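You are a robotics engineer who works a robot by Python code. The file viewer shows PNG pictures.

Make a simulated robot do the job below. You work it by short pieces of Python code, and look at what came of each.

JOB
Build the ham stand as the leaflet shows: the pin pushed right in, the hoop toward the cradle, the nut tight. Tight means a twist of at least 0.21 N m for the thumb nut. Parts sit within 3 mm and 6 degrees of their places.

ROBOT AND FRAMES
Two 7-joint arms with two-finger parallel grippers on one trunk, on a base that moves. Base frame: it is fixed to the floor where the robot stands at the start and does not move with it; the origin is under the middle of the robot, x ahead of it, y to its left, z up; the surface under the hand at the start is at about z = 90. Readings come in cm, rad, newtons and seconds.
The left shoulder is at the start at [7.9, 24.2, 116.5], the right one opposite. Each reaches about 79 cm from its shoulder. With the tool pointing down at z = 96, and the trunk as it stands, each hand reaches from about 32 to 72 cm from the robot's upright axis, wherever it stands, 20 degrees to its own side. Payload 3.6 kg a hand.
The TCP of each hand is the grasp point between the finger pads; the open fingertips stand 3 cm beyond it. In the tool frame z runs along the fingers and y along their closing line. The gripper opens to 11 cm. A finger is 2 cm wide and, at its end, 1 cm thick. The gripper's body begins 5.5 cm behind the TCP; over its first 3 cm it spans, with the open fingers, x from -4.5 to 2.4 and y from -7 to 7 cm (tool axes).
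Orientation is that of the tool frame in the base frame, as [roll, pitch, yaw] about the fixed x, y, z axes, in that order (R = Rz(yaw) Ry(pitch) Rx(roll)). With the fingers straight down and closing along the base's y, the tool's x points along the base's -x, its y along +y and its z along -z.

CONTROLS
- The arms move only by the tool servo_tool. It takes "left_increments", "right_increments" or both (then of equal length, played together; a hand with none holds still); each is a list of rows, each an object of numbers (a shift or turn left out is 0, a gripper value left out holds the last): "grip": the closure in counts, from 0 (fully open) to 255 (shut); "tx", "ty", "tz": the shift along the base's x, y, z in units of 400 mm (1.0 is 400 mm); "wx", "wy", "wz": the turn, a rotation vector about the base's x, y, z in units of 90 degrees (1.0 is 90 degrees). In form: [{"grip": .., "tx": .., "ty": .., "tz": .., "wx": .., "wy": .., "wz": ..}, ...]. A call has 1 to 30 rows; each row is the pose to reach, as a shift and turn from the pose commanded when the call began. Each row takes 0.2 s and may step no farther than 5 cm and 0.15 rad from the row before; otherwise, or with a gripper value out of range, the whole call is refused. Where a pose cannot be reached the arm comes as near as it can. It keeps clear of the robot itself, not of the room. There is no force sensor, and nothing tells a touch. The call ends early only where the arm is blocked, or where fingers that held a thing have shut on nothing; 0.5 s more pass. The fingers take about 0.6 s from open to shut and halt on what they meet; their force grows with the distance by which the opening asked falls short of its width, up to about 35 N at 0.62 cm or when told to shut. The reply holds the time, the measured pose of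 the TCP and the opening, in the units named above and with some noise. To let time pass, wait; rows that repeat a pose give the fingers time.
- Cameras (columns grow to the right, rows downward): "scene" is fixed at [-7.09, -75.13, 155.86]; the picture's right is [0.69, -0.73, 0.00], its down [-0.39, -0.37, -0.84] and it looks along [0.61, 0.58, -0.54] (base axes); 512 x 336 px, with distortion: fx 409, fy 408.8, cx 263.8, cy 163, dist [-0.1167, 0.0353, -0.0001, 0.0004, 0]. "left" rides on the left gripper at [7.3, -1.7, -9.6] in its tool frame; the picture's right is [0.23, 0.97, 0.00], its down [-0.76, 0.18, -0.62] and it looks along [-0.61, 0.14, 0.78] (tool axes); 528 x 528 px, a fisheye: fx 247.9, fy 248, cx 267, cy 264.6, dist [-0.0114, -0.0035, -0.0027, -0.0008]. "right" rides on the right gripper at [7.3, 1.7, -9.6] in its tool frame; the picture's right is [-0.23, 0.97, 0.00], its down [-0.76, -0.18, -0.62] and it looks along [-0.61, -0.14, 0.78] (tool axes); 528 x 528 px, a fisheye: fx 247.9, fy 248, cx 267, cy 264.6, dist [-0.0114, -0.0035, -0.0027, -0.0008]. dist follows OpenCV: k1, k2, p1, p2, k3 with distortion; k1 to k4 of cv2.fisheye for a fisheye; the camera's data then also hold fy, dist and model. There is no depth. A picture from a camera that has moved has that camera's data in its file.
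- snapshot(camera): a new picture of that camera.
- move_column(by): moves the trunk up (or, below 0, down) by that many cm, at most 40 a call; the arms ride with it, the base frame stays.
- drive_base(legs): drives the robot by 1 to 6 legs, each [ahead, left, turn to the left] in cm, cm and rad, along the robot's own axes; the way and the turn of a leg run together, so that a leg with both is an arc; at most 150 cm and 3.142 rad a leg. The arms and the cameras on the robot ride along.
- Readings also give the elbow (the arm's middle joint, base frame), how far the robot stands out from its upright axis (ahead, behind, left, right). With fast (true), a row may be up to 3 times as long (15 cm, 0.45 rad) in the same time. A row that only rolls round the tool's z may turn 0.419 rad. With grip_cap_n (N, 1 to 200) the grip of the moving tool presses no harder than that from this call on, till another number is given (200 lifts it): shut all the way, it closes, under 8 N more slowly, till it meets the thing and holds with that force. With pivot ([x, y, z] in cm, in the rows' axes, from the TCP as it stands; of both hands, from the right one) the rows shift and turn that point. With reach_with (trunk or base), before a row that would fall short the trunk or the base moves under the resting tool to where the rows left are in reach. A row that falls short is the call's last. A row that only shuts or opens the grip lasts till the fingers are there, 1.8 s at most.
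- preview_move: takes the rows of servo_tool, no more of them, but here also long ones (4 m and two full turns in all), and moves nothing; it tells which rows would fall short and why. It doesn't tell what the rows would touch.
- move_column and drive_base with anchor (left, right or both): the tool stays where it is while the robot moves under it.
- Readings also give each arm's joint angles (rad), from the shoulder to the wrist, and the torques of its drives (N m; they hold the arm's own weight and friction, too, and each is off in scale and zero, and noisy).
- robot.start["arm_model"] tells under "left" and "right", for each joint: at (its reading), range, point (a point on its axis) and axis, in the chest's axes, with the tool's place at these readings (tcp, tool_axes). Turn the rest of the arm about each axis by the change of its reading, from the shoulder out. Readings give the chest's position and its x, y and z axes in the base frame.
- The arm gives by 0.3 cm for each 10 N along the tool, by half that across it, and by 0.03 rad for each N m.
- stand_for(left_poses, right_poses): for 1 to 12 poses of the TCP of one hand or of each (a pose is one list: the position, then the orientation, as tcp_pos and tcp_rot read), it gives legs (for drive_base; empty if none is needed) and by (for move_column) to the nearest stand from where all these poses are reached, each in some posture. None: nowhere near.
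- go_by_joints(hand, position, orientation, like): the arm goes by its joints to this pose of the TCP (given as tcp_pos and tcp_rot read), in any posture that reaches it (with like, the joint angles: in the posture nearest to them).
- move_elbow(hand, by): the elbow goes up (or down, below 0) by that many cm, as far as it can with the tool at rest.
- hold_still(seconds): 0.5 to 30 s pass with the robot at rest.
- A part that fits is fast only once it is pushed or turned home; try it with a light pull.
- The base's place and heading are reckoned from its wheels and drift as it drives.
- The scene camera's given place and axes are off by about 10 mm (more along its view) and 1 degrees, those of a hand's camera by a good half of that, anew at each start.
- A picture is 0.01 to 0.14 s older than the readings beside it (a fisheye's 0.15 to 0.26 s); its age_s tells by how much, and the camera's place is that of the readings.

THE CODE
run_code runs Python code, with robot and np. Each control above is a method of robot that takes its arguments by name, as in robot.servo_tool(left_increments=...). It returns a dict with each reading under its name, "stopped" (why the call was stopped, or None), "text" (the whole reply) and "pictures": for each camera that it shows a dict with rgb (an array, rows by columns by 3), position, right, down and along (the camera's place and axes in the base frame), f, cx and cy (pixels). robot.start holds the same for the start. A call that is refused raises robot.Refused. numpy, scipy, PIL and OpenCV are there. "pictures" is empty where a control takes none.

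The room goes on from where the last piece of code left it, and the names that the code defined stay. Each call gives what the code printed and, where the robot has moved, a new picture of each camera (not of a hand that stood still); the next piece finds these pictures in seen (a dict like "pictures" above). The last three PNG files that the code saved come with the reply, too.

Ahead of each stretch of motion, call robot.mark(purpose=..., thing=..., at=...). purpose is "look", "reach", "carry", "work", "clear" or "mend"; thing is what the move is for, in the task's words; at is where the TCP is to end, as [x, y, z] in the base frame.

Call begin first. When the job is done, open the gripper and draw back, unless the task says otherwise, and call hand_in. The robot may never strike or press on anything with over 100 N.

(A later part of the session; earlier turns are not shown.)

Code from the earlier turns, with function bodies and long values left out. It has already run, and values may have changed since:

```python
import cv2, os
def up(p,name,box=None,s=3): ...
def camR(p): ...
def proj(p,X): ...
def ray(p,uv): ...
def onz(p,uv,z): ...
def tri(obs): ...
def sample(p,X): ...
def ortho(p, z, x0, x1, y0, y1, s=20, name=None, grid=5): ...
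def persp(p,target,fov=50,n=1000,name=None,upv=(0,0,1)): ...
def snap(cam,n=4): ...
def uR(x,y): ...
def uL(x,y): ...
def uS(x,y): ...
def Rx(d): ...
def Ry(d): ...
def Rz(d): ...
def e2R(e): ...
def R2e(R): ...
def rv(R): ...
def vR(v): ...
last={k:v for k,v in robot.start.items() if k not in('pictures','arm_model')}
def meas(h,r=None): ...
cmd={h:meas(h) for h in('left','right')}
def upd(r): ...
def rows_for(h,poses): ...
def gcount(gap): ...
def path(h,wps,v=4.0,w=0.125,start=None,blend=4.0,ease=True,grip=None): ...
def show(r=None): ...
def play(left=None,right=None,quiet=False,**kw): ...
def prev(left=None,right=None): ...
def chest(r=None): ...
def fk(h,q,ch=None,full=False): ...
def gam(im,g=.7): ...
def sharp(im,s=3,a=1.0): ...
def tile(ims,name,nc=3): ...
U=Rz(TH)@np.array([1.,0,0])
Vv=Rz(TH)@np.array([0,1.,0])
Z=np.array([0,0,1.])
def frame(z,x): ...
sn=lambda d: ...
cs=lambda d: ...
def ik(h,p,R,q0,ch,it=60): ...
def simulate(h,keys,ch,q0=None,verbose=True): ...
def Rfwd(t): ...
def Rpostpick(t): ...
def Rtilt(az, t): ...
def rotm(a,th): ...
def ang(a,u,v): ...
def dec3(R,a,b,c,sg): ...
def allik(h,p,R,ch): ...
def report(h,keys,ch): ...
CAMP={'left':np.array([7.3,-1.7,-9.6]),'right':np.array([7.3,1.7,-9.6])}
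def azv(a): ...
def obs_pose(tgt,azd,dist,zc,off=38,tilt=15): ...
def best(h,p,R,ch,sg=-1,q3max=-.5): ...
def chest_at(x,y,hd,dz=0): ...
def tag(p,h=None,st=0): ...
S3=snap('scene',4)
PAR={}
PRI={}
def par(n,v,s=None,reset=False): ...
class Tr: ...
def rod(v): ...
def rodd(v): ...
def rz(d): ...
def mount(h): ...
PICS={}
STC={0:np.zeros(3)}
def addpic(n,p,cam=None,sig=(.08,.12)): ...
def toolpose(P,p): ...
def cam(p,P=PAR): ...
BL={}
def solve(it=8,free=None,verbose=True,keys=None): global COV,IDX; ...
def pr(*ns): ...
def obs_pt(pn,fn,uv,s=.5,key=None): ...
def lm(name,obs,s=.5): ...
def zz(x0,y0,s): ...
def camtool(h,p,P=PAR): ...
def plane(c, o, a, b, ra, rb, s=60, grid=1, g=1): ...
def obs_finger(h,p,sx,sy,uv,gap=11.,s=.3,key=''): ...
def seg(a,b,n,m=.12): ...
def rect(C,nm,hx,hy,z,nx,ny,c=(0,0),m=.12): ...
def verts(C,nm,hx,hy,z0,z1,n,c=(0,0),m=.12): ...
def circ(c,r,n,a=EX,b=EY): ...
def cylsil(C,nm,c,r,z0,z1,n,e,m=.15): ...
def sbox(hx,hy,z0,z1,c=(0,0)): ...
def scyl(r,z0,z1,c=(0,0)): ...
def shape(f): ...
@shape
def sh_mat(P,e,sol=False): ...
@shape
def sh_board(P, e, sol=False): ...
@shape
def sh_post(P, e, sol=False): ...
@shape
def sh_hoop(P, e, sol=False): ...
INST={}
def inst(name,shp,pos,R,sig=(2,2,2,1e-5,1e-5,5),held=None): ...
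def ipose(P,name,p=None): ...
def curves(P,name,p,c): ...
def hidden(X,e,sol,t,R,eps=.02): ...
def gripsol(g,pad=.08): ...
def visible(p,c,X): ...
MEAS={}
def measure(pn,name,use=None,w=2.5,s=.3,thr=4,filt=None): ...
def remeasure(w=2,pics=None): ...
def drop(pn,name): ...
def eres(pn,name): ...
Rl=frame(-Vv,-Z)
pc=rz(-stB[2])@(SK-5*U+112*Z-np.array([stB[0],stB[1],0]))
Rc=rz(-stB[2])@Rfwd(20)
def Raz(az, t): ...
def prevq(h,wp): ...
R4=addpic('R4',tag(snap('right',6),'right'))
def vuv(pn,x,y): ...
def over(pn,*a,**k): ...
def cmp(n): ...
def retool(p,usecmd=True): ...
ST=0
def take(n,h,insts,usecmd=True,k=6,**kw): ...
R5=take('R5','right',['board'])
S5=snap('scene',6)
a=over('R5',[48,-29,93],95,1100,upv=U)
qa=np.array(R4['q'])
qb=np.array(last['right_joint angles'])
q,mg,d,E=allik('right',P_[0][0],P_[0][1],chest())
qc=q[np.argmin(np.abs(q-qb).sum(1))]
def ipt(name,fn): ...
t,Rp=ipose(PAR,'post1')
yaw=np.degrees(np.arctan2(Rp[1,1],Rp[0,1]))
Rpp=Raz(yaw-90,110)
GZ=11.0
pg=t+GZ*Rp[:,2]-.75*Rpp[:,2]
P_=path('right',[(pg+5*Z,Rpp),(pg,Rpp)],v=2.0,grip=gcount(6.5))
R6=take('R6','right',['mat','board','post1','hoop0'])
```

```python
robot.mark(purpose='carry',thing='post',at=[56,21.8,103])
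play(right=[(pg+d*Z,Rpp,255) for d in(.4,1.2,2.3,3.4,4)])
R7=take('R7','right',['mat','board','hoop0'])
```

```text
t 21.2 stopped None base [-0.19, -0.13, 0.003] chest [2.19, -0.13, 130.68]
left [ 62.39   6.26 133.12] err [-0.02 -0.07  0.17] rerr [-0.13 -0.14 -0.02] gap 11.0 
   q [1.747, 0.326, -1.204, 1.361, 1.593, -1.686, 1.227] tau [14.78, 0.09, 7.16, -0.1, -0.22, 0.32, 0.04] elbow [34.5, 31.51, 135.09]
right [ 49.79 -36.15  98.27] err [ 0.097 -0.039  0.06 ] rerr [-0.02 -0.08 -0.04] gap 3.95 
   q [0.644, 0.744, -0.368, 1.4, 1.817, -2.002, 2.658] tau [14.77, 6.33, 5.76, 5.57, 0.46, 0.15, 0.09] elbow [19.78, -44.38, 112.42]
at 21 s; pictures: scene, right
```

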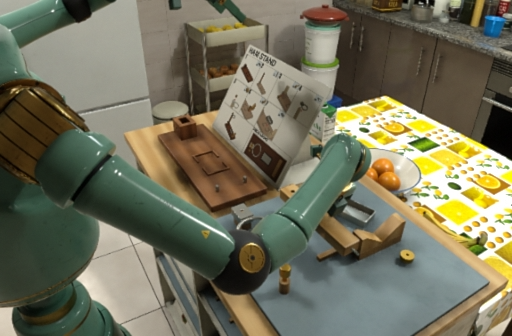

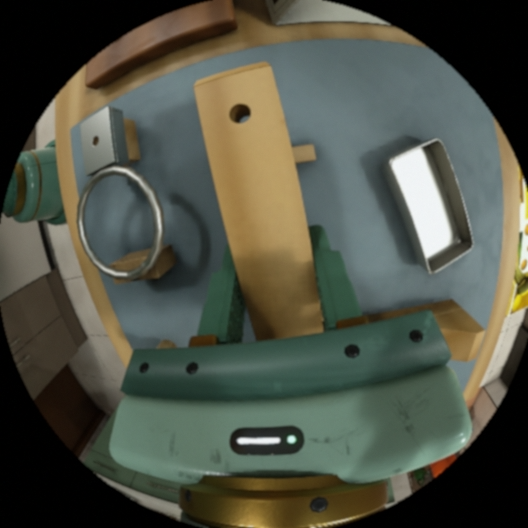

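```python
_path=path
def path(h,wps,v=4.0,w=.125,start=None,blend=5.,grip=None,ramp=2):
    fine=_path(h,wps,v/20,w/20,start,blend,False);fine=[tuple(start or cmd[h])+(None,)]+fine;T=(len(fine)-1)/20
    n=max(1,int(np.ceil(T)))
    while True:
        i=np.arange(n);wt=np.minimum(1,np.minimum(i+1,n-i)/(ramp+1))
        if wt.sum()>=T-1e-9: break
        n+=1
    out=[]
    for s in np.cumsum(wt)/wt.sum()*(len(fine)-1):
        k=min(int(s),len(fine)-2);f=s-k;a,b=fine[k],fine[k+1]
        out.append((a[0]+f*(b[0]-a[0]),vR(f*rv(b[1]@a[1].T))@a[1],grip))
    return out
def simrows(h,P_,ch=None,q0=None,every=4):
    q=np.array(q0 if q0 is not None else last[h+'_joint angles']);ch=ch or chest();mm=9;me=0;dq=0
    for i,(p,R,_) in enumerate(P_):
        q1,e,m,P=ik(h,p,R,q,ch,25);dq=max(dq,np.abs(q1-q).max());q=q1;mm=min(mm,m);me=max(me,e)
        if every and(i%every==every-1 or i==len(P_)-1): print('  ',i,q.round(2),'elbow',P[3].round(0),'wrist',P[5].round(0))
    print('  rows',len(P_),'err %.3f margin %.2f maxdq %.2f'%(me,mm,dq));return q
for az,tt,pm in[(-15,40,[47,-24,110]),(-28,55,[47,-24,110]),(-45,60,[47,-24,110])]:
    P_=path('right',[(pg+9*Z,Rpp),(pm,Raz(az,tt)),(pc,Rc)],grip=255);print(az,tt);simrows('right',P_)
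```

```text
-15 40
   3 [ 0.75  0.82 -0.48  1.58  1.88 -2.09  2.74] elbow [ 20. -46. 115.] wrist [ 47. -39. 122.]
   7 [ 0.77  0.82 -0.59  1.84  1.68 -2.16  2.62] elbow [ 21. -46. 115.] wrist [ 44. -32. 124.]
   11 [ 0.76  0.79 -0.69  2.06  1.43 -2.23  2.43] elbow [ 21. -45. 114.] wrist [ 40. -25. 124.]
   15 [ 0.75  0.78 -0.81  2.23  1.12 -2.19  2.13] elbow [ 21. -45. 114.] wrist [ 35. -21. 123.]
   19 [ 0.69  0.41 -1.    2.26  0.81 -2.68  2.3 ] elbow [ 23. -34. 107.] wrist [ 29.  -9. 120.]
   22 [ 0.57  0.07 -1.08  2.07  0.36 -2.78  2.26] elbow [ 21. -24. 104.] wrist [ 27.   0. 119.]
  rows 23 err 0.000 margin 0.06 maxdq 0.23
-28 55
   3 [ 0.77  0.82 -0.51  1.57  1.91 -2.12  2.75] elbow [ 21. -46. 115.] wrist [ 48. -39. 123.]
   7 [ 0.86  0.81 -0.68  1.81  1.79 -2.24  2.67] elbow [ 22. -46. 116.] wrist [ 45. -30. 125.]
   11 [ 0.92  0.76 -0.82  2.01  1.66 -2.41  2.56] elbow [ 24. -44. 116.] wrist [ 41. -23. 126.]
   15 [ 1.04  0.67 -1.12  2.19  1.53 -2.62  2.65] elbow [ 26. -42. 117.] wrist [ 35. -15. 125.]
   19 [ 2.4  -0.4  -2.55  2.11  1.74 -1.49  3.  ] elbow [ 26. -11. 148.] wrist [ 29.  -2. 121.]
   20 [ 2.39 -0.4  -2.54  2.09  1.78 -1.54  3.  ] elbow [ 26. -11. 148.] wrist [ 29.  -1. 121.]
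  rows 21 err 0.393 margin 0.00 maxdq 0.73
-45 60
   3 [ 0.8   0.82 -0.54  1.58  1.92 -2.14  2.79] elbow [ 21. -46. 116.] wrist [ 48. -38. 123.]
   7 [ 0.97  0.81 -0.82  1.8   1.86 -2.31  2.82] elbow [ 24. -45. 118.] wrist [ 45. -28. 126.]
   11 [ 1.19  0.75 -1.16  1.98  1.83 -2.48  2.86] elbow [ 27. -44. 121.] wrist [ 41. -19. 126.]
   15 [ 2.03  0.28 -2.24  2.14  1.69 -1.95  3.  ] elbow [ 33. -31. 140.] wrist [ 33.  -8. 123.]
   19 [ 2.39 -0.4  -2.54  2.09  1.78 -1.54  3.  ] elbow [ 26. -11. 148.] wrist [ 29.  -1. 121.]
  rows 20 err 0.353 margin 0.00 maxdq 0.43
at 21 s; pictures: none, as the robot has not moved
```

```python
SK=np.r_[PAR['p_board'][:2],0]
pc=np.array([45,-17,112.]);Rc=Raz(-15,20)
P_=path('right',[(pg+9*Z,Rpp),([48,-26,110],Raz(-22,55)),(pc,Rc)],grip=255);qe=simrows('right',P_);print(prevq('right',P_))
a,Q=toolpose(PAR,R6);t,Rp=ipose(PAR,'post1');Tp=(Q.T@(t-a),Q.T@Rp)
print('lowest foot',[round((p+R@Tp[0])[2],1) for p,R,_ in P_])
for st in[(9.5,22,16,14),(10,24,15,14),(9,22,20,14)]:
    ch=chest_at(*st);s0=(rz(st[2])@pc+[st[0],st[1],0],rz(st[2])@Rc);print(st,s0[0])
    simrows('right',path('right',[(SK+110*Z,Rfwd(20)),(SK+103*Z,Rfwd(20)),(SK+105*Z-6*U,Rfwd(20))],start=s0),ch,qe,3)
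    for nm,p,R in [('pin%d'%a,np.array([34.1,-41,99])-1.5*azv(a),Rtilt(a,45)) for a in(-165,-135,-105)]: print(nm,best('right',p,R,ch))
```

```text
3 [ 0.77  0.82 -0.49  1.56  1.91 -2.11  2.73] elbow [ 21. -46. 115.] wrist [ 48. -39. 122.]
   7 [ 0.82  0.81 -0.61  1.77  1.78 -2.22  2.59] elbow [ 22. -46. 116.] wrist [ 46. -32. 125.]
   11 [ 0.84  0.77 -0.7   1.96  1.62 -2.33  2.39] elbow [ 22. -45. 115.] wrist [ 42. -26. 126.]
   15 [ 0.82  0.73 -0.77  2.15  1.37 -2.36  2.13] elbow [ 23. -44. 114.] wrist [ 37. -21. 125.]
   19 [ 0.77  0.63 -1.07  2.33  0.7  -2.33  2.15] elbow [ 22. -41. 111.] wrist [ 29. -14. 120.]
   21 [ 0.78  0.61 -1.18  2.33  0.53 -2.32  2.17] elbow [ 23. -40. 111.] wrist [ 28. -12. 119.]
  rows 22 err 0.000 margin 0.18 maxdq 0.18
every row is in reach
lowest foot [np.float64(98.8), np.float64(101.2), np.float64(102.4), np.float64(102.2), np.float64(101.9), np.float64(101.6), np.float64(101.4), np.float64(101.1), np.float64(100.8), np.float64(100.6), np.float64(100.4), np.float64(100.2), np.float64(100.2), np.float64(100.1), np.float64(100.1), np.float64(100.1), np.float64(100.0), np.float64(99.9), np.float64(100.0), np.float64(100.2), np.float64(100.5), np.float64(100.6)]
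(9.5, 22, 16, 14) [ 57.443  18.062 112.   ]
   2 [ 0.64  0.33 -1.09  2.13  0.44 -2.58  2.26] elbow [ 40.  -2. 106.] wrist [ 40.  25. 117.]
   5 [ 0.54  0.27 -1.18  1.99  0.26 -2.52  2.36] elbow [ 37.  -1. 104.] wrist [ 37.  27. 110.]
   7 [ 0.44  0.19 -1.16  2.05  0.17 -2.58  2.3 ] elbow [ 34.   0. 102.] wrist [ 34.  28. 112.]
  rows 8 err 0.000 margin 0.20 maxdq 0.13
pin-165 (np.float64(0.6848626050324262), array([ 0.935,  1.712, -1.678,  1.379,  2.177, -1.886,  0.283]), np.float64(50.021584029427885))
pin-135 (np.float64(0.7429433835498798), array([ 0.666,  1.823, -1.513,  1.75 ,  1.732, -1.635,  0.113]), np.float64(42.98339871838516))
pin-105 (np.float64(0.4852570202942572), array([-0.346,  2.044, -1.01 ,  2.028,  1.108, -1.02 ,  0.203]), np.float64(36.713258977854906))
(10, 24, 15, 14) [ 57.867  19.226 112.   ]
   2 [ 0.63  0.37 -1.1   2.17  0.44 -2.57  2.26] elbow [ 40.  -2. 106.] wrist [ 40.  25. 116.]
   5 [ 0.52  0.32 -1.19  2.05  0.26 -2.52  2.36] elbow [ 36.  -1. 104.] wrist [ 37.  27. 110.]
   7 [ 0.43  0.24 -1.17  2.1   0.17 -2.58  2.3 ] elbow [ 34.   0. 102.] wrist [ 34.  28. 112.]
  rows 8 err 0.000 margin 0.20 maxdq 0.11
pin-165 (np.float64(0.6899942384069502), array([ 0.867,  1.685, -1.62 ,  1.3  ,  2.172, -1.87 ,  0.21 ]), np.float64(51.31901206527885))
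pin-135 (np.float64(0.752670787037506), array([ 0.646,  1.813, -1.497,  1.69 ,  1.721, -1.602,  0.043]), np.float64(44.223016971201766))
pin-105 (np.float64(0.5394853891649123), array([-0.199,  2.004, -1.1  ,  1.974,  1.117, -1.04 ,  0.098]), np.float64(37.9932924072108))
(9, 22, 20, 14) [ 57.101  21.416 112.   ]
   2 [ 0.64  0.42 -1.07  2.21  0.47 -2.57  2.26] elbow [ 41.  -3. 107.] wrist [ 39.  24. 117.]
   5 [ 0.53  0.35 -1.1   2.02  0.28 -2.5   2.35] elbow [ 38.  -2. 104.] wrist [ 39.  26. 111.]
   8 [ 0.39  0.23 -1.09  2.09  0.14 -2.59  2.29] elbow [ 34.   0. 102.] wrist [ 34.  28. 112.]
  rows 9 err 0.000 margin 0.19 maxdq 0.10
pin-165 (np.float64(0.6850223361898586), array([ 1.027,  1.781, -1.834,  1.376,  2.177, -1.813,  0.226]), np.float64(50.08047702655737))
pin-135 (np.float64(0.6839332942797598), array([ 0.545,  1.882, -1.529,  1.748,  1.731, -1.467,  0.066]), np.float64(43.01515050534998))
pin-105 (np.float64(0.49090849331458797), array([-0.41 ,  2.064, -1.095,  2.022,  1.02 , -0.89 ,  0.295]), np.float64(36.847788050734025))
at 21 s; pictures: scene
```

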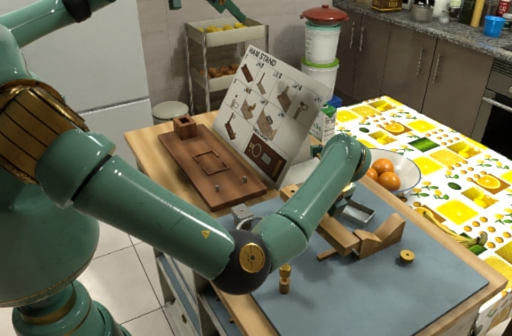

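```python
r=play(right=P_)
R8=take('R8','right',['board','postH'])
S8=snap('scene',4)
```

```text
t 25.9 stopped None base [-0.19, -0.13, 0.003] chest [2.19, -0.1, 130.67]
left [ 62.38   6.29 133.12] err [-0.03 -0.04  0.17] rerr [-0.13 -0.14 -0.02] gap 11.0 
   q [1.749, 0.326, -1.204, 1.361, 1.593, -1.688, 1.227] tau [14.63, 0.47, 6.92, 0.13, -0.27, 0.38, 0.03] elbow [34.5, 31.51, 135.09]
right [ 45.04 -16.98 112.07] err [0.04 0.02 0.07] rerr [ 0.07 -0.09 -0.08] gap 3.95 
   q [0.737, 0.593, -1.136, 2.339, 0.489, -2.306, 2.119] tau [11.94, 0.74, 5.7, 5.16, -0.92, -0.58, 0.06] elbow [22.28, -39.72, 110.01]
at 26 s; pictures: scene, right
```

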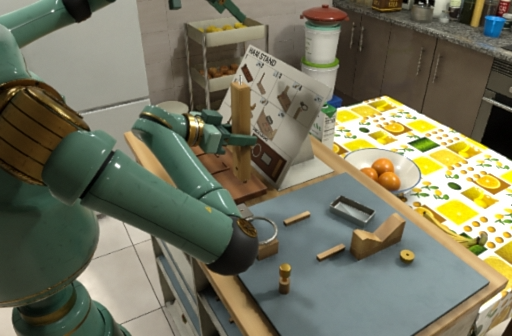

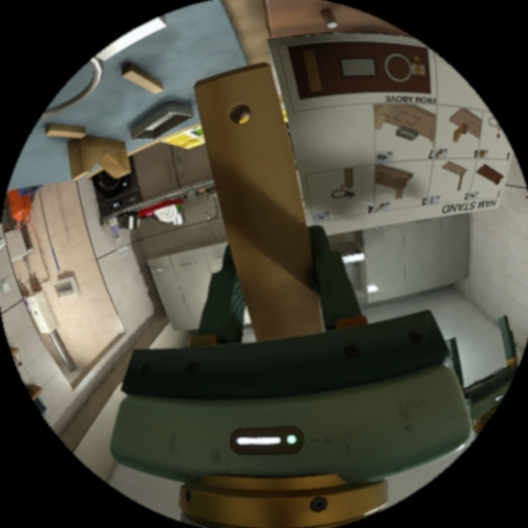

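```python
def drive_to(x,y,hd):
    global ST
    b=np.array(last['robot x, y, heading']);th=np.radians(hd)-b[2]
    d=rz(-np.degrees(b[2]+th/2))@np.array([x-b[0],y-b[1],0])/np.sinc(th/2/np.pi)
    r=upd(robot.drive_base(legs=[[float(d[0]),float(d[1]),float(th)]]))
    b1=np.array(last['robot x, y, heading']);Q=rz(np.degrees(b1[2]-b[2]))
    for h in cmd: cmd[h]=(Q@(cmd[h][0]-[b[0],b[1],0])+[b1[0],b1[1],0],Q@cmd[h][1])
    ST+=1;STC[ST]=np.array([b1[0],b1[1],100]);par('st%d'%ST,PAR.get('st%d'%(ST-1),np.zeros(6)),[.7,.7,.03,.05,.05,1])
    print(d,r['text']);show()
drive_to(9.5,22,16)
R9=take('R9','right',['board','postH'],False);L9=take('L9','left',['board'],False)
tile([over('R9',SK+97*Z,90,1000)],'a.png',1)
```

```text
[12.747 20.612  0.   ] t: 28.4
left_tcp_pos: [68.24, 45.67, 133.07]
left_tcp_rot: [-3.134, 0.769, -3.137]
left_finger_gap: 11.0
left_joint angles: [1.747, 0.326, -1.204, 1.361, 1.593, -1.688, 1.227]
left_joint torques: [14.82, 0.24, 7.26, 0.02, -0.19, 0.4, -0.01]
left_elbow: [34.12, 62.01, 135.18]
right_tcp_pos: [58.05, 18.48, 112.13]
right_tcp_rot: [-3.135, 1.227, -3.118]
right_finger_gap: 3.95
right_joint angles: [0.74, 0.595, -1.141, 2.337, 0.482, -2.304, 2.117]
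right_joint torques: [11.36, 0.04, 5.84, 4.94, -0.96, -0.77, 0.08]
right_elbow: [42.23, -9.65, 110.15]
trunk travel left (down, up): [-42.0, 34.3]
robot x, y, heading: [9.86, 22.35, 0.28]
stands out: [66.9, 30.4, 39.2, 46.5]
chest position: [12.28, 22.96, 130.65]
chest axes: [[0.9592, 0.2757, -0.0623], [-0.2763, 0.9611, -0.0006], [0.0597, 0.0178, 0.9981]]
t 28.4 stopped None base [9.86, 22.35, 0.28] chest [12.28, 22.96, 130.65]
left [ 68.24  45.67 133.07] err [-0.067 -0.013  0.12 ] rerr [-0.04 -0.11  0.2 ] gap 11.0 
   q [1.747, 0.326, -1.204, 1.361, 1.593, -1.688, 1.227] tau [14.82, 0.24, 7.26, 0.02, -0.19, 0.4, -0.01] elbow [34.12, 62.01, 135.18]
right [ 58.05  18.48 112.13] err [ 0.109 -0.001  0.13 ] rerr [-0.12 -0.3   0.13] gap 3.95 
   q [0.74, 0.595, -1.141, 2.337, 0.482, -2.304, 2.117] tau [11.36, 0.04, 5.84, 4.94, -0.96, -0.77, 0.08] elbow [42.23, -9.65, 110.15]
at 28 s; pictures: scene, right, left, a.png
```

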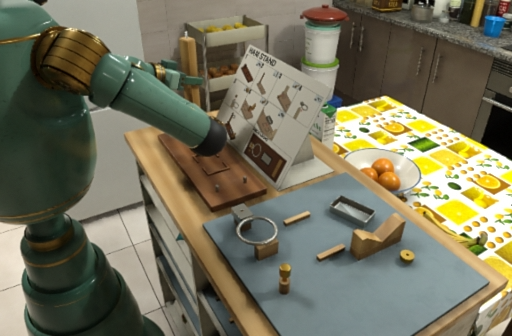

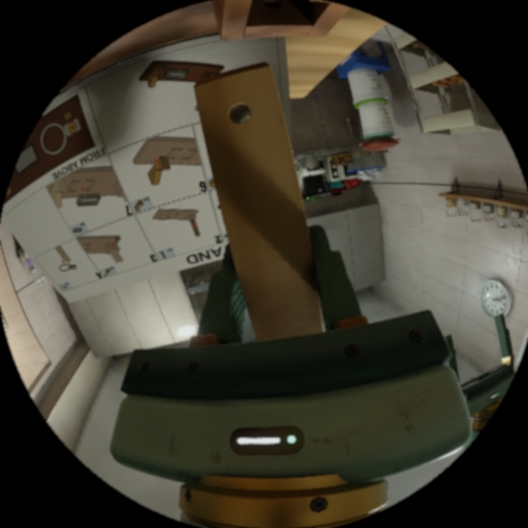

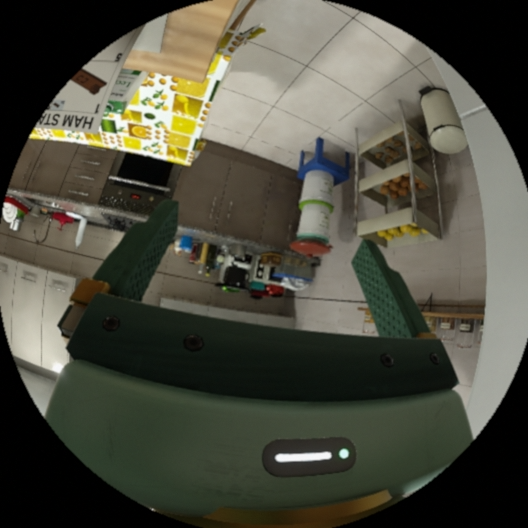

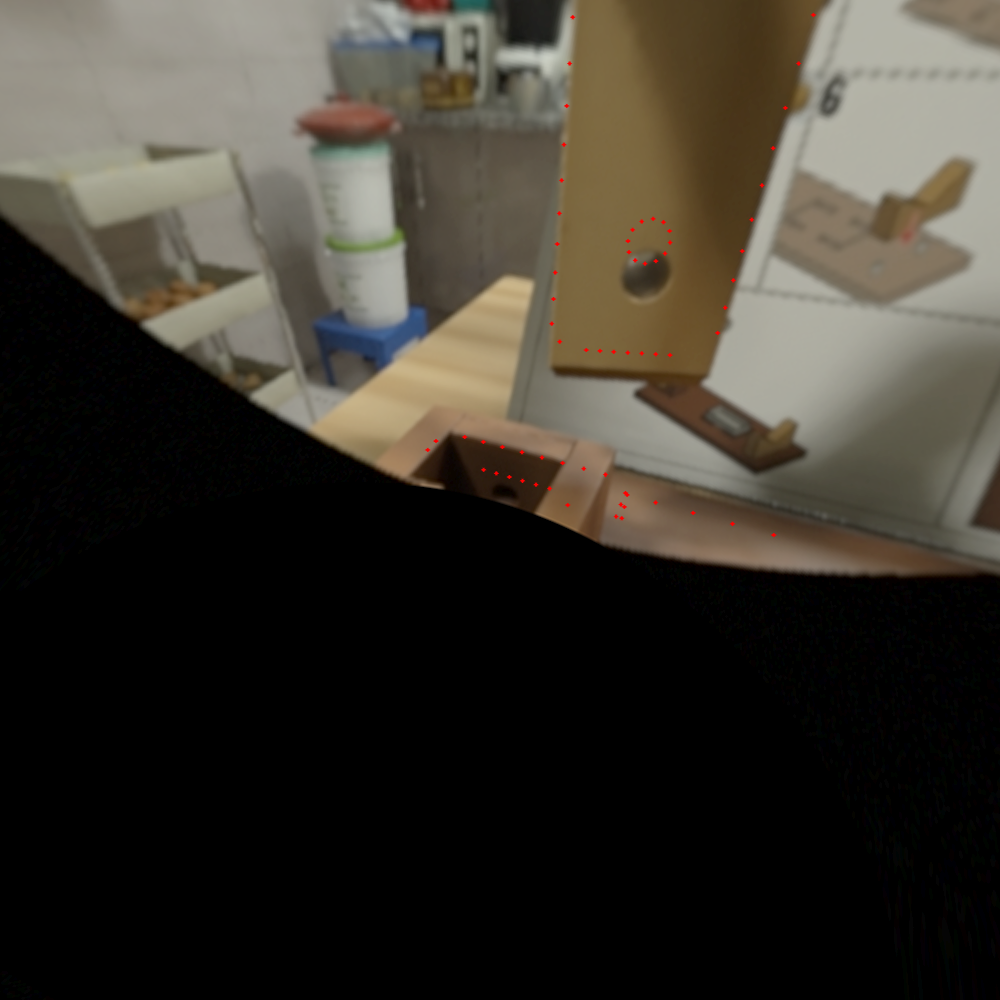

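```python
def sockpt(sx,sy,inner): return ipt('board',lambda P:[sx*P['d_sock'][3 if inner else 0]/2,sy*P['d_sock'][4 if inner else 1]/2,P['d_sock'][2]])
for k,(a,uv) in enumerate([((1,1,1),(449,432)),((1,-1,1),(565,460)),((1,1,0),(440,408)),((1,-1,0),(617,449))]): obs_pt('R9',sockpt(*a),vuv('R9',*uv),1,'sk%d'%k)
lm('hoophole',dict(R6=np.array([62.,136]),R7=np.array([95.5,141.])),.8)
solve(6)
for n in('R6','R7'): measure(n,'hoop0','t|h',w=2.5)
measure('R6','post1','v|b|h',w=4,s=.6);solve(6);remeasure(1.5,['R6','R7']);solve(6)
a,Q=toolpose(PAR,R6);t,Rp=ipose(PAR,'post1');Tp=(Q.T@(t-a),Q.T@Rp);print(Tp[0],np.degrees(rv(Tp[1]@INST['postH']['R'].T)))
par('p_postH',np.r_[Tp[0]*[1,0,1],0,0,0],[.1,.06,.1,.3,.6,.3],True)
R7['insts']=['mat','board','hoop0','postH']
for n in('R7','R8','R9'): measure(n,'postH','v|b',w=2.5)
addpic('S8',S8);S8['insts']=['postH'];S8['with']='R8';measure('S8','postH','v',w=2,s=.5)
solve(6);remeasure(1.5,['R7','R8','R9','S8']);solve(6)
pr('st1','p_postH','p_board','d_post','d_cham','d_sock','m_right','n_R6','n_R7','n_R8')
def w2r(t,R,st=None):
    st=ST if st is None else st
    if not st: return t,R
    b=PAR['st%d'%st];Q=rodd(b[3:]);c=STC[st];return c+Q.T@(t-b[:3]-c),Q.T@R
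def held_pose(name): v=PAR['p_'+name];return v[:3],rodd(v[3:])@INST[name]['R']
def tool_for(name,t,R):
    a,Q=held_pose(name);Rt=R@Q.T;return t-Rt@a,Rt
tb,Rb=ipose(PAR,'board');H=PAR['d_sock'][2]
pt,Rt=w2r(*tool_for('postH',tb+(H+1.3)*Z,Rb));print(pt,np.degrees(rv(Rt@Rfwd(20).T)))
SKr=w2r(tb,Rb)[0]
po,Ro=obs_pose(SKr,78,21,101,off=35,tilt=20);print(po,po+Ro@CAMP['left'])
PR=path('right',[(pt,Rt)],v=2.5,grip=255);simrows('right',PR)
PL=path('left',[(po+[-2,3,8],Ro),(po,Ro)],grip=255);simrows('left',PL)
n=max(len(PL),len(PR));prev(left=PL,right=PR+[PR[-1]]*(n-len(PR)));
for c in[(2.4,-7,-5.5),(-4.5,-7,-5.5),(2.4,-7,-9),(-4.5,-7,-11),(0,0,3)]: print(Rb.T@(po+Ro@np.array(c)-SKr))
```

```text
its 4 step 0.0029
its 5 step 0.0025
its 5 step 0.003
[10.356  0.001  4.729] [-0.016  0.049 -0.002]
its 5 step 0.0029
its 4 step 0.0014
st1 [-1.12   0.038 -0.007  0.001  0.016 -0.574] +- [0.235 0.502 0.03  0.05  0.049 0.566]
p_postH [10.337 -0.     4.745  0.054 -0.021  0.009] +- [0.035 0.025 0.061 0.263 0.256 0.142]
p_board [57.098 21.588 92.004  0.     0.    -0.608] +- [0.129 0.161 0.086 0.    0.    0.131]
d_post [ 2.507  4.    22.874  2.718  0.48 ] +- [0.031 0.014 0.054 0.018 0.006]
d_cham [0.219 0.3   0.145 0.15 ] +- [0.026 0.    0.024 0.   ]
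d_sock [5.345 6.815 4.972 2.531 3.913] +- [0.035 0.06  0.035 0.039 0.055]
m_right [ 1.373 -0.144 -0.237 -0.21  -0.247 -0.236] +- [0.048 0.044 0.06  0.188 0.19  0.086]
n_R6 [0.023 0.023 0.184 0.21  0.069 0.07 ] +- [0.055 0.051 0.065 0.199 0.229 0.155]
n_R7 [ 0.019 -0.028 -0.031 -0.073  0.086  0.012] +- [0.072 0.061 0.085 0.226 0.251 0.22 ]
n_R8 [-0.054  0.055  0.     0.073  0.081 -0.061] +- [0.092 0.095 0.11  0.258 0.253 0.27 ]
[ 57.331  22.263 109.633] [0.014 0.002 0.32 ]
[ 66.828  34.169 104.576] [ 59.252  43.009 101.   ]
   3 [ 0.61  0.28 -1.06  2.1   0.36 -2.55  2.21] elbow [ 39.  -1. 105.] wrist [ 40.  26. 116.]
   4 [ 0.6   0.24 -1.04  2.07  0.33 -2.56  2.2 ] elbow [ 39.   0. 105.] wrist [ 40.  27. 116.]
  rows 5 err 0.000 margin 0.20 maxdq 0.12
   3 [ 1.47  0.45 -1.12  1.59  1.43 -1.3   0.86] elbow [ 32.  66. 127.] wrist [ 53.  49. 138.]
   7 [ 1.15  0.48 -1.04  1.55  1.63 -0.85 -0.04] elbow [ 29.  66. 118.] wrist [ 54.  52. 125.]
   11 [ 0.94  0.26 -0.94  1.19  1.96 -0.85 -0.8 ] elbow [ 30.  59. 112.] wrist [ 57.  50. 112.]
   12 [ 0.93  0.23 -0.93  1.15  1.97 -0.85 -0.85] elbow [ 30.  58. 112.] wrist [ 57.  49. 111.]
  rows 13 err 0.000 margin 0.63 maxdq 0.30
every row is in reach
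[-4.007 12.873 12.177]
[-2.272 11.273 18.661]
[-6.424 15.103 13.374]
[-6.071 14.777 20.542]
[ 7.214 12.046 11.525]
at 28 s; pictures: scene
```

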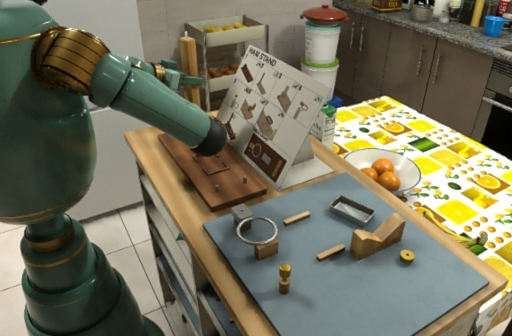

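```python
robot.mark(purpose='carry',thing='post',at=(pt-6.3*Z).tolist())
PR=path('right',[(pt,Rt)],v=.6,w=.04,grip=255);print(len(PR),len(PL))
play(left=PL,right=PR)
R10=take('R10','right',['board','postH']);L10=take('L10','left',['board','postH']);L10['with']='R10'
tile([over('R10',tb+6*Z,60,750),over('L10',tb+6*Z,50,750)],'a.png',2)
```

```text
10 13
t 31.7 stopped None base [9.85, 22.32, 0.28] chest [12.2, 22.82, 130.58]
left [ 66.79  34.14 104.78] err [-0.038 -0.029  0.204] rerr [-0.18 -0.17  0.27] gap 0.0 
   q [0.913, 0.227, -0.901, 1.159, 1.936, -0.86, -0.827] tau [14.2, -0.83, 5.11, 4.09, 0.43, 0.69, 0.1] elbow [29.57, 57.99, 111.67]
right [ 57.33  22.19 109.73] err [-0.001 -0.073  0.097] rerr [-0.11 -0.17  0.04] gap 3.95 
   q [0.609, 0.248, -1.059, 2.068, 0.349, -2.574, 2.225] tau [11.85, -2.58, 4.3, 5.95, -0.91, -0.76, 0.07] elbow [38.88, 0.1, 104.8]
at 32 s; pictures: scene, right, left, a.png
```

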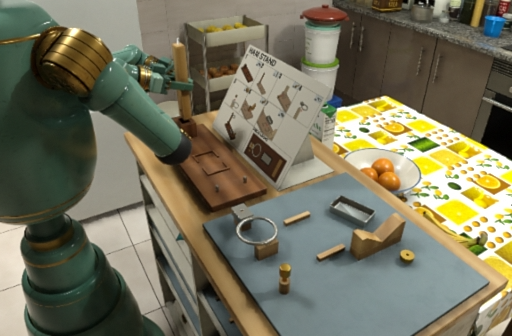

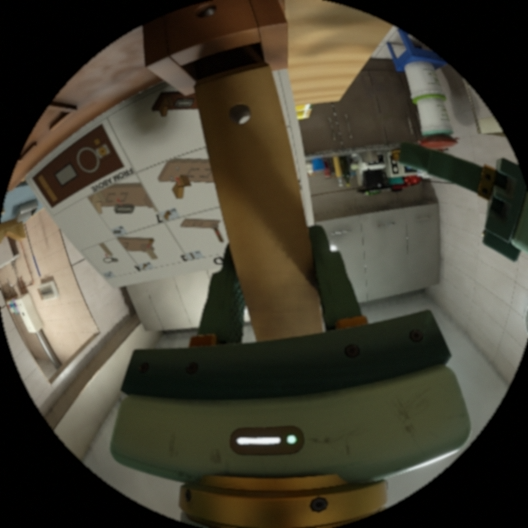

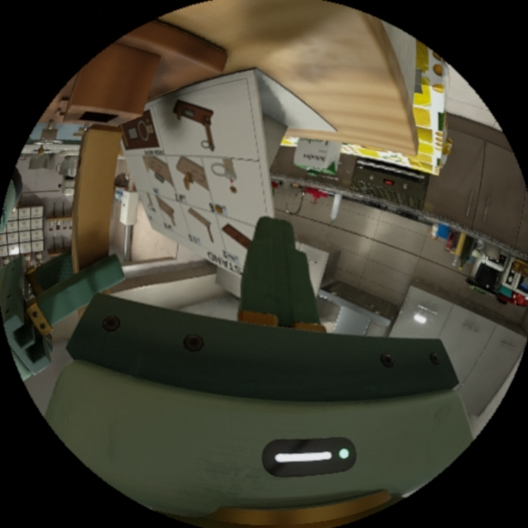

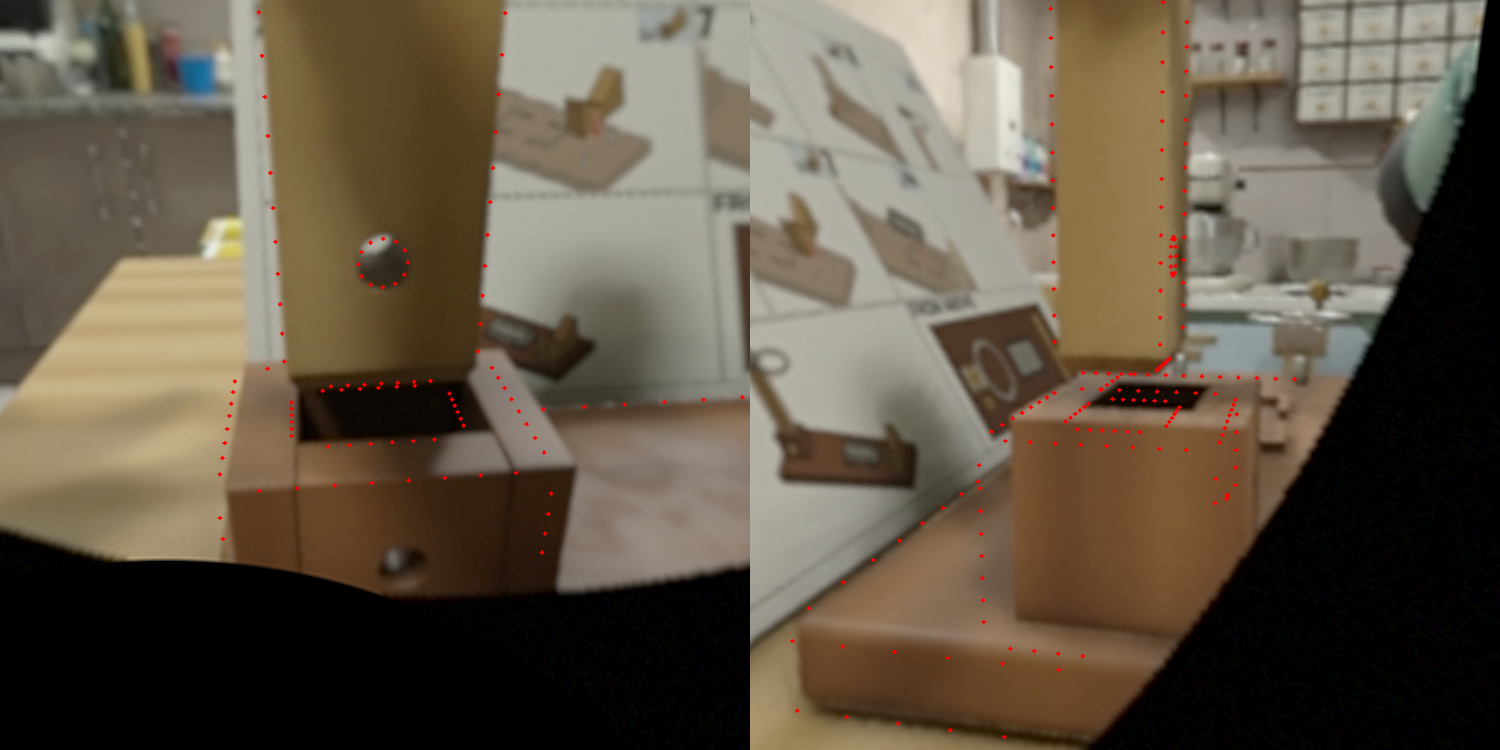

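```python
for k,(a,uv) in enumerate([((-1,1,0),(226,492)),((-1,-1,0),(576,466)),((-1,1,1),(296,444)),((-1,-1,1),(493,431)),((1,1,0),(243,364)),((1,-1,0),(505,350))]): obs_pt('R10',sockpt(*a),vuv('R10',*uv),.7,'sk%d'%k)
for k,(a,uv) in enumerate([((1,1,0),(1012,421)),((-1,1,0),(1245,430)),((1,1,1),(1090,407)),((-1,1,1),(1194,410)),((1,-1,1),(1124,382)),((-1,-1,1),(1213,386))]): obs_pt('L10',sockpt(*a),vuv('L10',uv[0]-750,uv[1]),.7,'sk%d'%k)
for n in('S','R0','L0','R2'): measure(n,'board','t|s[tbv]',w=1.5,s=.5)
measure('R10','postH','v|h',w=2.5);measure('L10','postH','v|by',w=2.5,filt=lambda X,l:X[:,2]<9.5)
solve(10)
measure('R10','board','s|tx',w=2.5);measure('L10','board','s|t|b',w=2.5);measure('R9','board','s|tx',w=2.5);solve(6);remeasure(1.5,['R9','R10','L10']);solve(6)
pr('st1','p_postH','p_board','d_post','d_cham','d_sock','d_board','m_right','m_left','n_R10','n_L10','k_left','k_right')
for k in MEAS:
    if k[0] in('R10','L10'):eres(*k)
def rel(name,ref,p):
    t,R=ipose(PAR,name,p);a,Q=ipose(PAR,ref,p);return Q.T@(t-a),np.degrees(rv(Q.T@R))
print('rel',rel('postH','board',R10))
tile([over('R10',tb+6*Z,55,750),over('L10',tb+4*Z,40,750)],'a.png',2)
```

```text
its 7 step 0.0025
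its 6 step 0.0131
its 5 step 0.0024
st1 [-0.521 -0.52  -0.025  0.008  0.078 -0.09 ] +- [0.146 0.269 0.029 0.049 0.046 0.245]
p_postH [10.364  0.     4.711 -0.046 -0.004  0.002] +- [0.032 0.023 0.053 0.219 0.193 0.127]
p_board [57.02  21.475 92.236  0.     0.    -0.551] +- [0.125 0.148 0.07  0.    0.    0.135]
d_post [ 2.537  3.992 22.851  2.715  0.487] +- [0.019 0.013 0.052 0.016 0.005]
d_cham [0.211 0.3   0.161 0.15 ] +- [0.023 0.    0.024 0.   ]
d_sock [5.29  6.774 5.067 2.588 4.12 ] +- [0.026 0.026 0.029 0.025 0.019]
d_board [15.741 37.255  4.345  1.707] +- [0.05  0.116 0.063 0.04 ]
m_right [ 1.372 -0.152 -0.302 -0.06  -0.222 -0.205] +- [0.044 0.041 0.057 0.178 0.181 0.082]
m_left [-0.272 -0.194  0.329  0.458 -0.165  0.263] +- [0.054 0.064 0.067 0.244 0.255 0.094]
n_R10 [-0.009  0.096 -0.07   0.097  0.016  0.268] +- [0.073 0.073 0.057 0.147 0.17  0.205]
n_L10 [ 0.081 -0.006 -0.147  0.007  0.241  0.022] +- [0.077 0.087 0.063 0.183 0.166 0.223]
k_left [-0.    -0.083  0.099] +- [0.002 0.65  0.565]
k_right [ 0.002  0.714 -0.425] +- [0.002 0.546 0.552]
R10 postH v--:0.11(18) v-+:-0.31(15) h-:0.62(9)
L10 postH v--:0.07(14) v-+:-0.16(9) v++:0.09(12) by+:-0.02(5)
R10 board tx+:0.21(15) stx-:0.30(6) stx+:-0.04(1) sty-:-0.03(8) sty+:0.13(8) sv--:0.26(3) sv-+:-0.12(2) sox-:0.11(6) soy-:-0.67(6) soy+:-0.06(6)
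L10 board tx+:-0.27(3) ty-:0.04(6) ty+:0.04(6) by+:-0.04(2) stx-:-0.05(8) stx+:-0.26(8) sty-:0.06(4) sty+:0.32(8) sby+:-2.02(1) sv--:-0.05(2) sv++:-0.17(6) sox-:-0.07(6) sox+:-0.24(6) soy-:0.30(6) soy+:-0.43(6)
rel (array([0.617, 0.237, 5.924]), array([ 0.046, -0.038,  0.86 ]))
at 32 s; pictures: a.png
```

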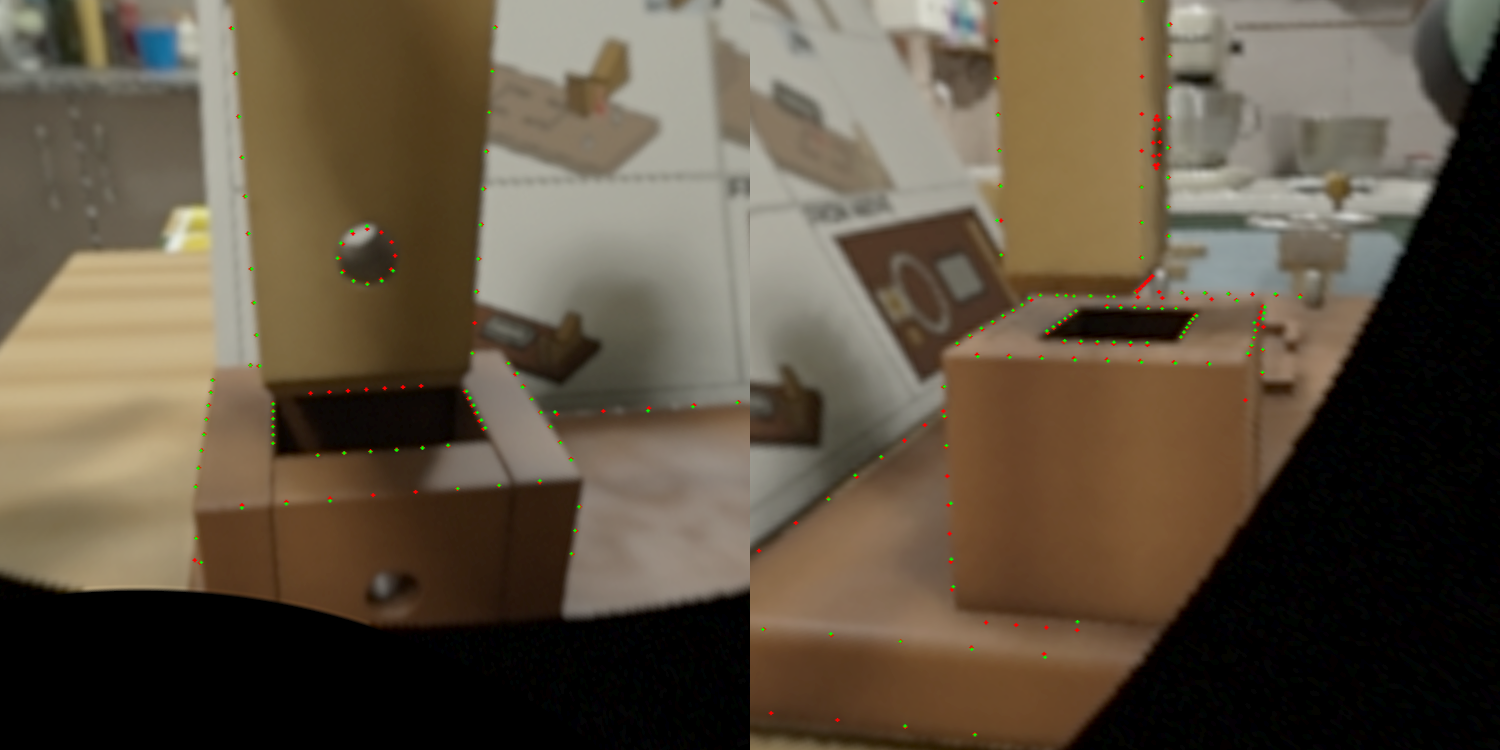

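```python
PRI['st1'][1][2:5]=[.15,.2,.2]
obs_pt('L10',ipt('board',lambda P:[P['d_sock'][0]/2,P['d_sock'][1]/2,0]),vuv('L10',955-750,607),.5,'skb')
for pn in('R9','R10','L10'):
    for k in range(6): BL.pop((pn,'pt','sk%d'%k),None)
measure('L10','board','s|tx|by',w=3.5);solve(8);remeasure(1.8);solve(8);remeasure(1.5);solve(8)
pr('st1','p_postH','p_board','d_post','d_cham','d_sock','d_board','m_right','m_left','n_R10','n_L10')
for k in MEAS:
    if k[0] in('R10','L10'):eres(*k)
def relsd(f):
    f0=f();J=np.zeros((len(f0),len(COV)))
    for n in IDX:
        if n[:2]=='x_': continue
        for j in range(len(PAR[n])):
            PAR[n][j]+=1e-5;J[:,IDX[n][j]]=(f()-f0)/1e-5;PAR[n][j]-=1e-5
    return f0,np.sqrt(np.diag(J@COV@J.T))
print('rel',relsd(lambda:np.concatenate(rel('postH','board',R10))))
tile([over('R10',tb+6*Z,55,750),over('L10',tb+4*Z,40,750)],'a.png',2)
```

```text
its 7 step 0.0024
its 6 step 0.0022
its 4 step 0.0027
st1 [-0.546 -0.561 -0.201  0.053  0.316 -0.034] +- [0.141 0.263 0.116 0.144 0.125 0.243]
p_postH [10.34  -0.005  4.737 -0.024 -0.02   0.007] +- [0.033 0.023 0.054 0.219 0.195 0.128]
p_board [57.038 21.414 92.075  0.     0.    -0.589] +- [0.12  0.14  0.085 0.    0.    0.126]
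d_post [ 2.545  3.987 22.833  2.715  0.489] +- [0.019 0.013 0.051 0.016 0.005]
d_cham [0.224 0.3   0.156 0.15 ] +- [0.024 0.    0.024 0.   ]
d_sock [5.313 6.76  4.933 2.618 4.111] +- [0.023 0.027 0.023 0.026 0.019]
d_board [15.705 37.261  4.073  2.334] +- [0.044 0.105 0.072 0.056]
m_right [ 1.388 -0.157 -0.278 -0.16  -0.186 -0.219] +- [0.044 0.041 0.058 0.178 0.18  0.083]
m_left [-0.253 -0.148  0.324  0.46  -0.372  0.238] +- [0.056 0.063 0.067 0.246 0.252 0.095]
n_R10 [-0.036  0.078 -0.014 -0.045 -0.16   0.237] +- [0.073 0.072 0.063 0.171 0.182 0.207]
n_L10 [ 0.094  0.044 -0.036 -0.042  0.033  0.009] +- [0.078 0.084 0.072 0.204 0.186 0.223]
R10 postH v--:0.11(18) v-+:-0.36(15) h-:0.59(9)
L10 postH v--:0.08(14) v-+:-0.09(9) v++:0.16(13) by+:-0.08(5)
R10 board tx+:0.20(15) stx-:0.35(6) stx+:0.20(1) sty-:-0.08(8) sty+:0.17(8) sv--:0.30(3) sv-+:-0.20(2) sox-:0.10(6) soy-:-0.69(6) soy+:0.01(6)
L10 board tx+:-1.12(7) by+:-0.01(4) stx-:0.05(8) stx+:-0.15(8) sty-:0.03(4) sty+:0.56(8) sby+:0.02(4) sv--:-0.03(2) sv-+:-0.13(1) sv++:-0.13(5) sox-:-0.05(6) sox+:-0.08(6) soy-:0.32(6) soy+:-0.27(6)
rel (array([ 0.604,  0.244,  5.781, -0.065, -0.019,  0.901]), array([0.02 , 0.011, 0.026, 0.162, 0.2  , 0.265]))
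at 32 s; pictures: a.png
```

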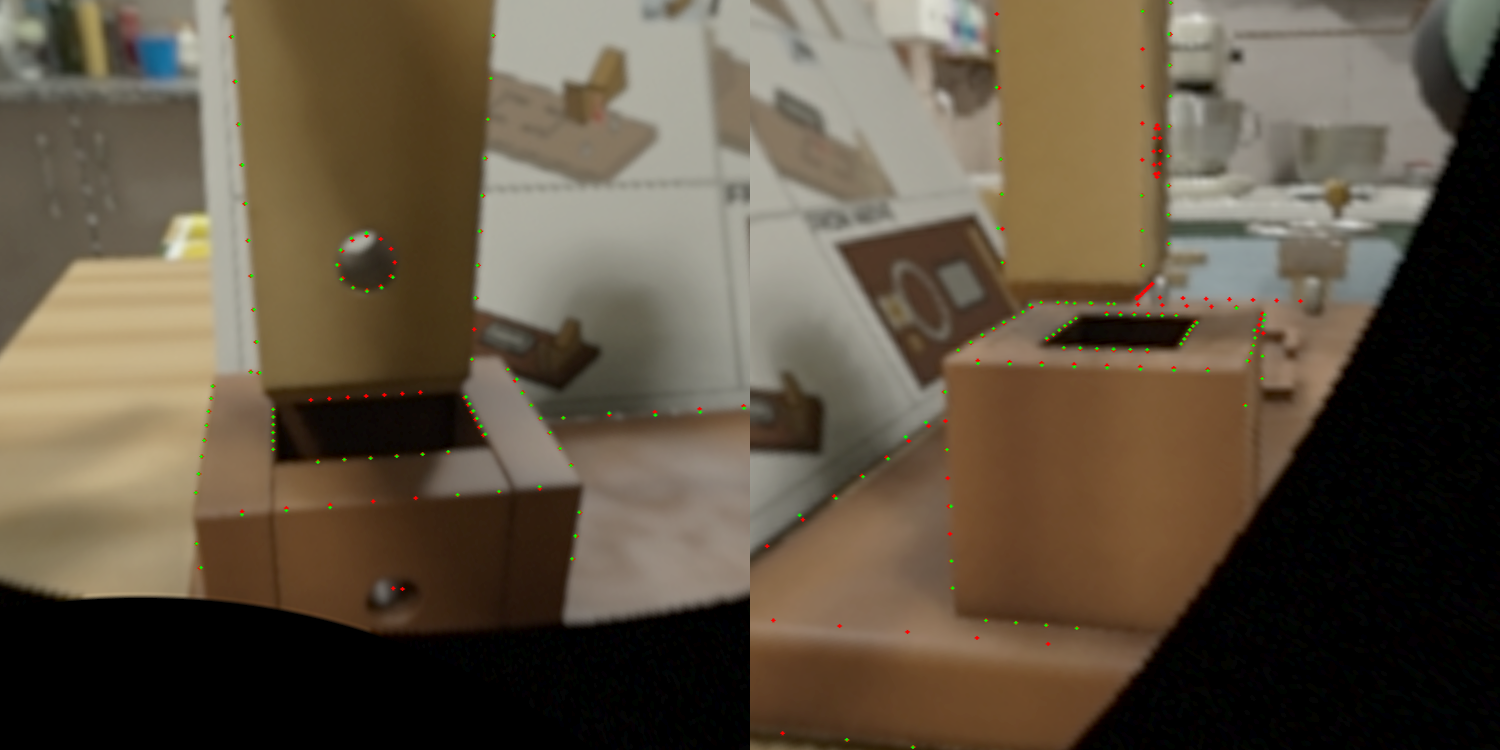

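```python
def correct(name,p,t,R):
    """commanded pose that brings the held part, as seen in picture p, to world pose t,R"""
    a,Q=w2r(*toolpose(PAR,p));b,S=w2r(*tool_for(name,t,R));c0,C0=p['cmd']
    return c0+(b-a),S@Q.T@C0
tb,Rb=ipose(PAR,'board');H=PAR['d_sock'][2]
pt,Rt=correct('postH',R10,tb+(H+.3)*Z,Rb);print(pt-cmd['right'][0])
play(right=path('right',[(pt,Rt)],v=1,grip=255))
def carry_noise(p,q,sig=None):
    # start the new picture's correction from the older one's
    PAR['n_'+p['name']][:]=PAR['n_'+q['name']]
R11=take('R11','right',['board','postH']);L11=take('L11','left',['board','postH']);L11['with']='R11';carry_noise(R11,R10);carry_noise(L11,L10)
def like(new,old,w=2.5):
    for (pn,nm),M in list(MEAS.items()):
        if pn==old and nm in PICS[new]['insts']: measure(new,nm,M['use'],w=w,filt=M['filt'])
like('R11','R10');like('L11','L10');solve(6);remeasure(1.5,['R11','L11']);solve(6)
pr('n_R11','n_L11');print('rel',relsd(lambda:np.concatenate(rel('postH','board',R11))))
for k in MEAS:
    if k[0] in('R11','L11'):eres(*k)
tile([over('R11',tb+6*Z,55,750),over('L11',tb+4*Z,40,750)],'a.png',2)
```

```text
[-0.639 -0.079 -0.551]
t 32.7 stopped None base [9.86, 22.32, 0.28] chest [12.21, 22.83, 130.57]
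left [ 66.8   34.15 104.8 ] err [-0.028 -0.019  0.224] rerr [-0.18 -0.17  0.27] gap 0.0 
   q [0.913, 0.229, -0.902, 1.161, 1.936, -0.859, -0.826] tau [14.07, -0.92, 5.41, 3.33, 0.55, 0.64, 0.0] elbow [29.57, 57.99, 111.67]
right [ 56.6   21.99 109.15] err [-0.092 -0.194  0.068] rerr [-0.22 -0.22  0.26] gap 3.95 
   q [0.56, 0.227, -1.04, 2.07, 0.272, -2.548, 2.183] tau [11.87, -2.46, 3.78, 5.96, -0.81, -0.76, 0.12] elbow [37.64, 0.12, 104.19]
its 6 step 0.01
its 6 step 0.0036
n_R11 [ 0.058  0.089 -0.024 -0.059 -0.098  0.15 ] +- [0.059 0.059 0.051 0.153 0.166 0.19 ]
n_L11 [ 0.05  -0.012  0.01   0.131  0.072  0.02 ] +- [0.064 0.07  0.061 0.193 0.171 0.197]
rel (array([ 0.092, -0.018,  5.243, -0.045,  0.195,  0.167]), array([0.018, 0.01 , 0.024, 0.144, 0.184, 0.247]))
R11 postH v--:0.10(19) v-+:-0.20(14) h-:0.56(9)
R11 board tx+:0.14(15) stx-:0.53(6) stx+:0.25(1) sty-:-0.07(7) sty+:0.07(8) sv--:0.17(5) sv-+:-0.20(3) sox-:0.11(6) soy-:-0.73(2) soy+:0.02(4)
L11 postH v--:0.05(14) v-+:-0.08(7) v++:0.01(11) by+:0.26(5)
L11 board tx+:-0.84(7) by+:-0.00(5) stx-:0.03(7) stx+:-0.19(7) sty+:0.32(8) sby+:-0.02(4) sv--:0.03(2) sv++:-0.15(6) sox-:-0.10(6) sox+:-0.04(3) soy-:0.30(1) soy+:-0.43(6)
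at 33 s; pictures: scene, right, a.png
```

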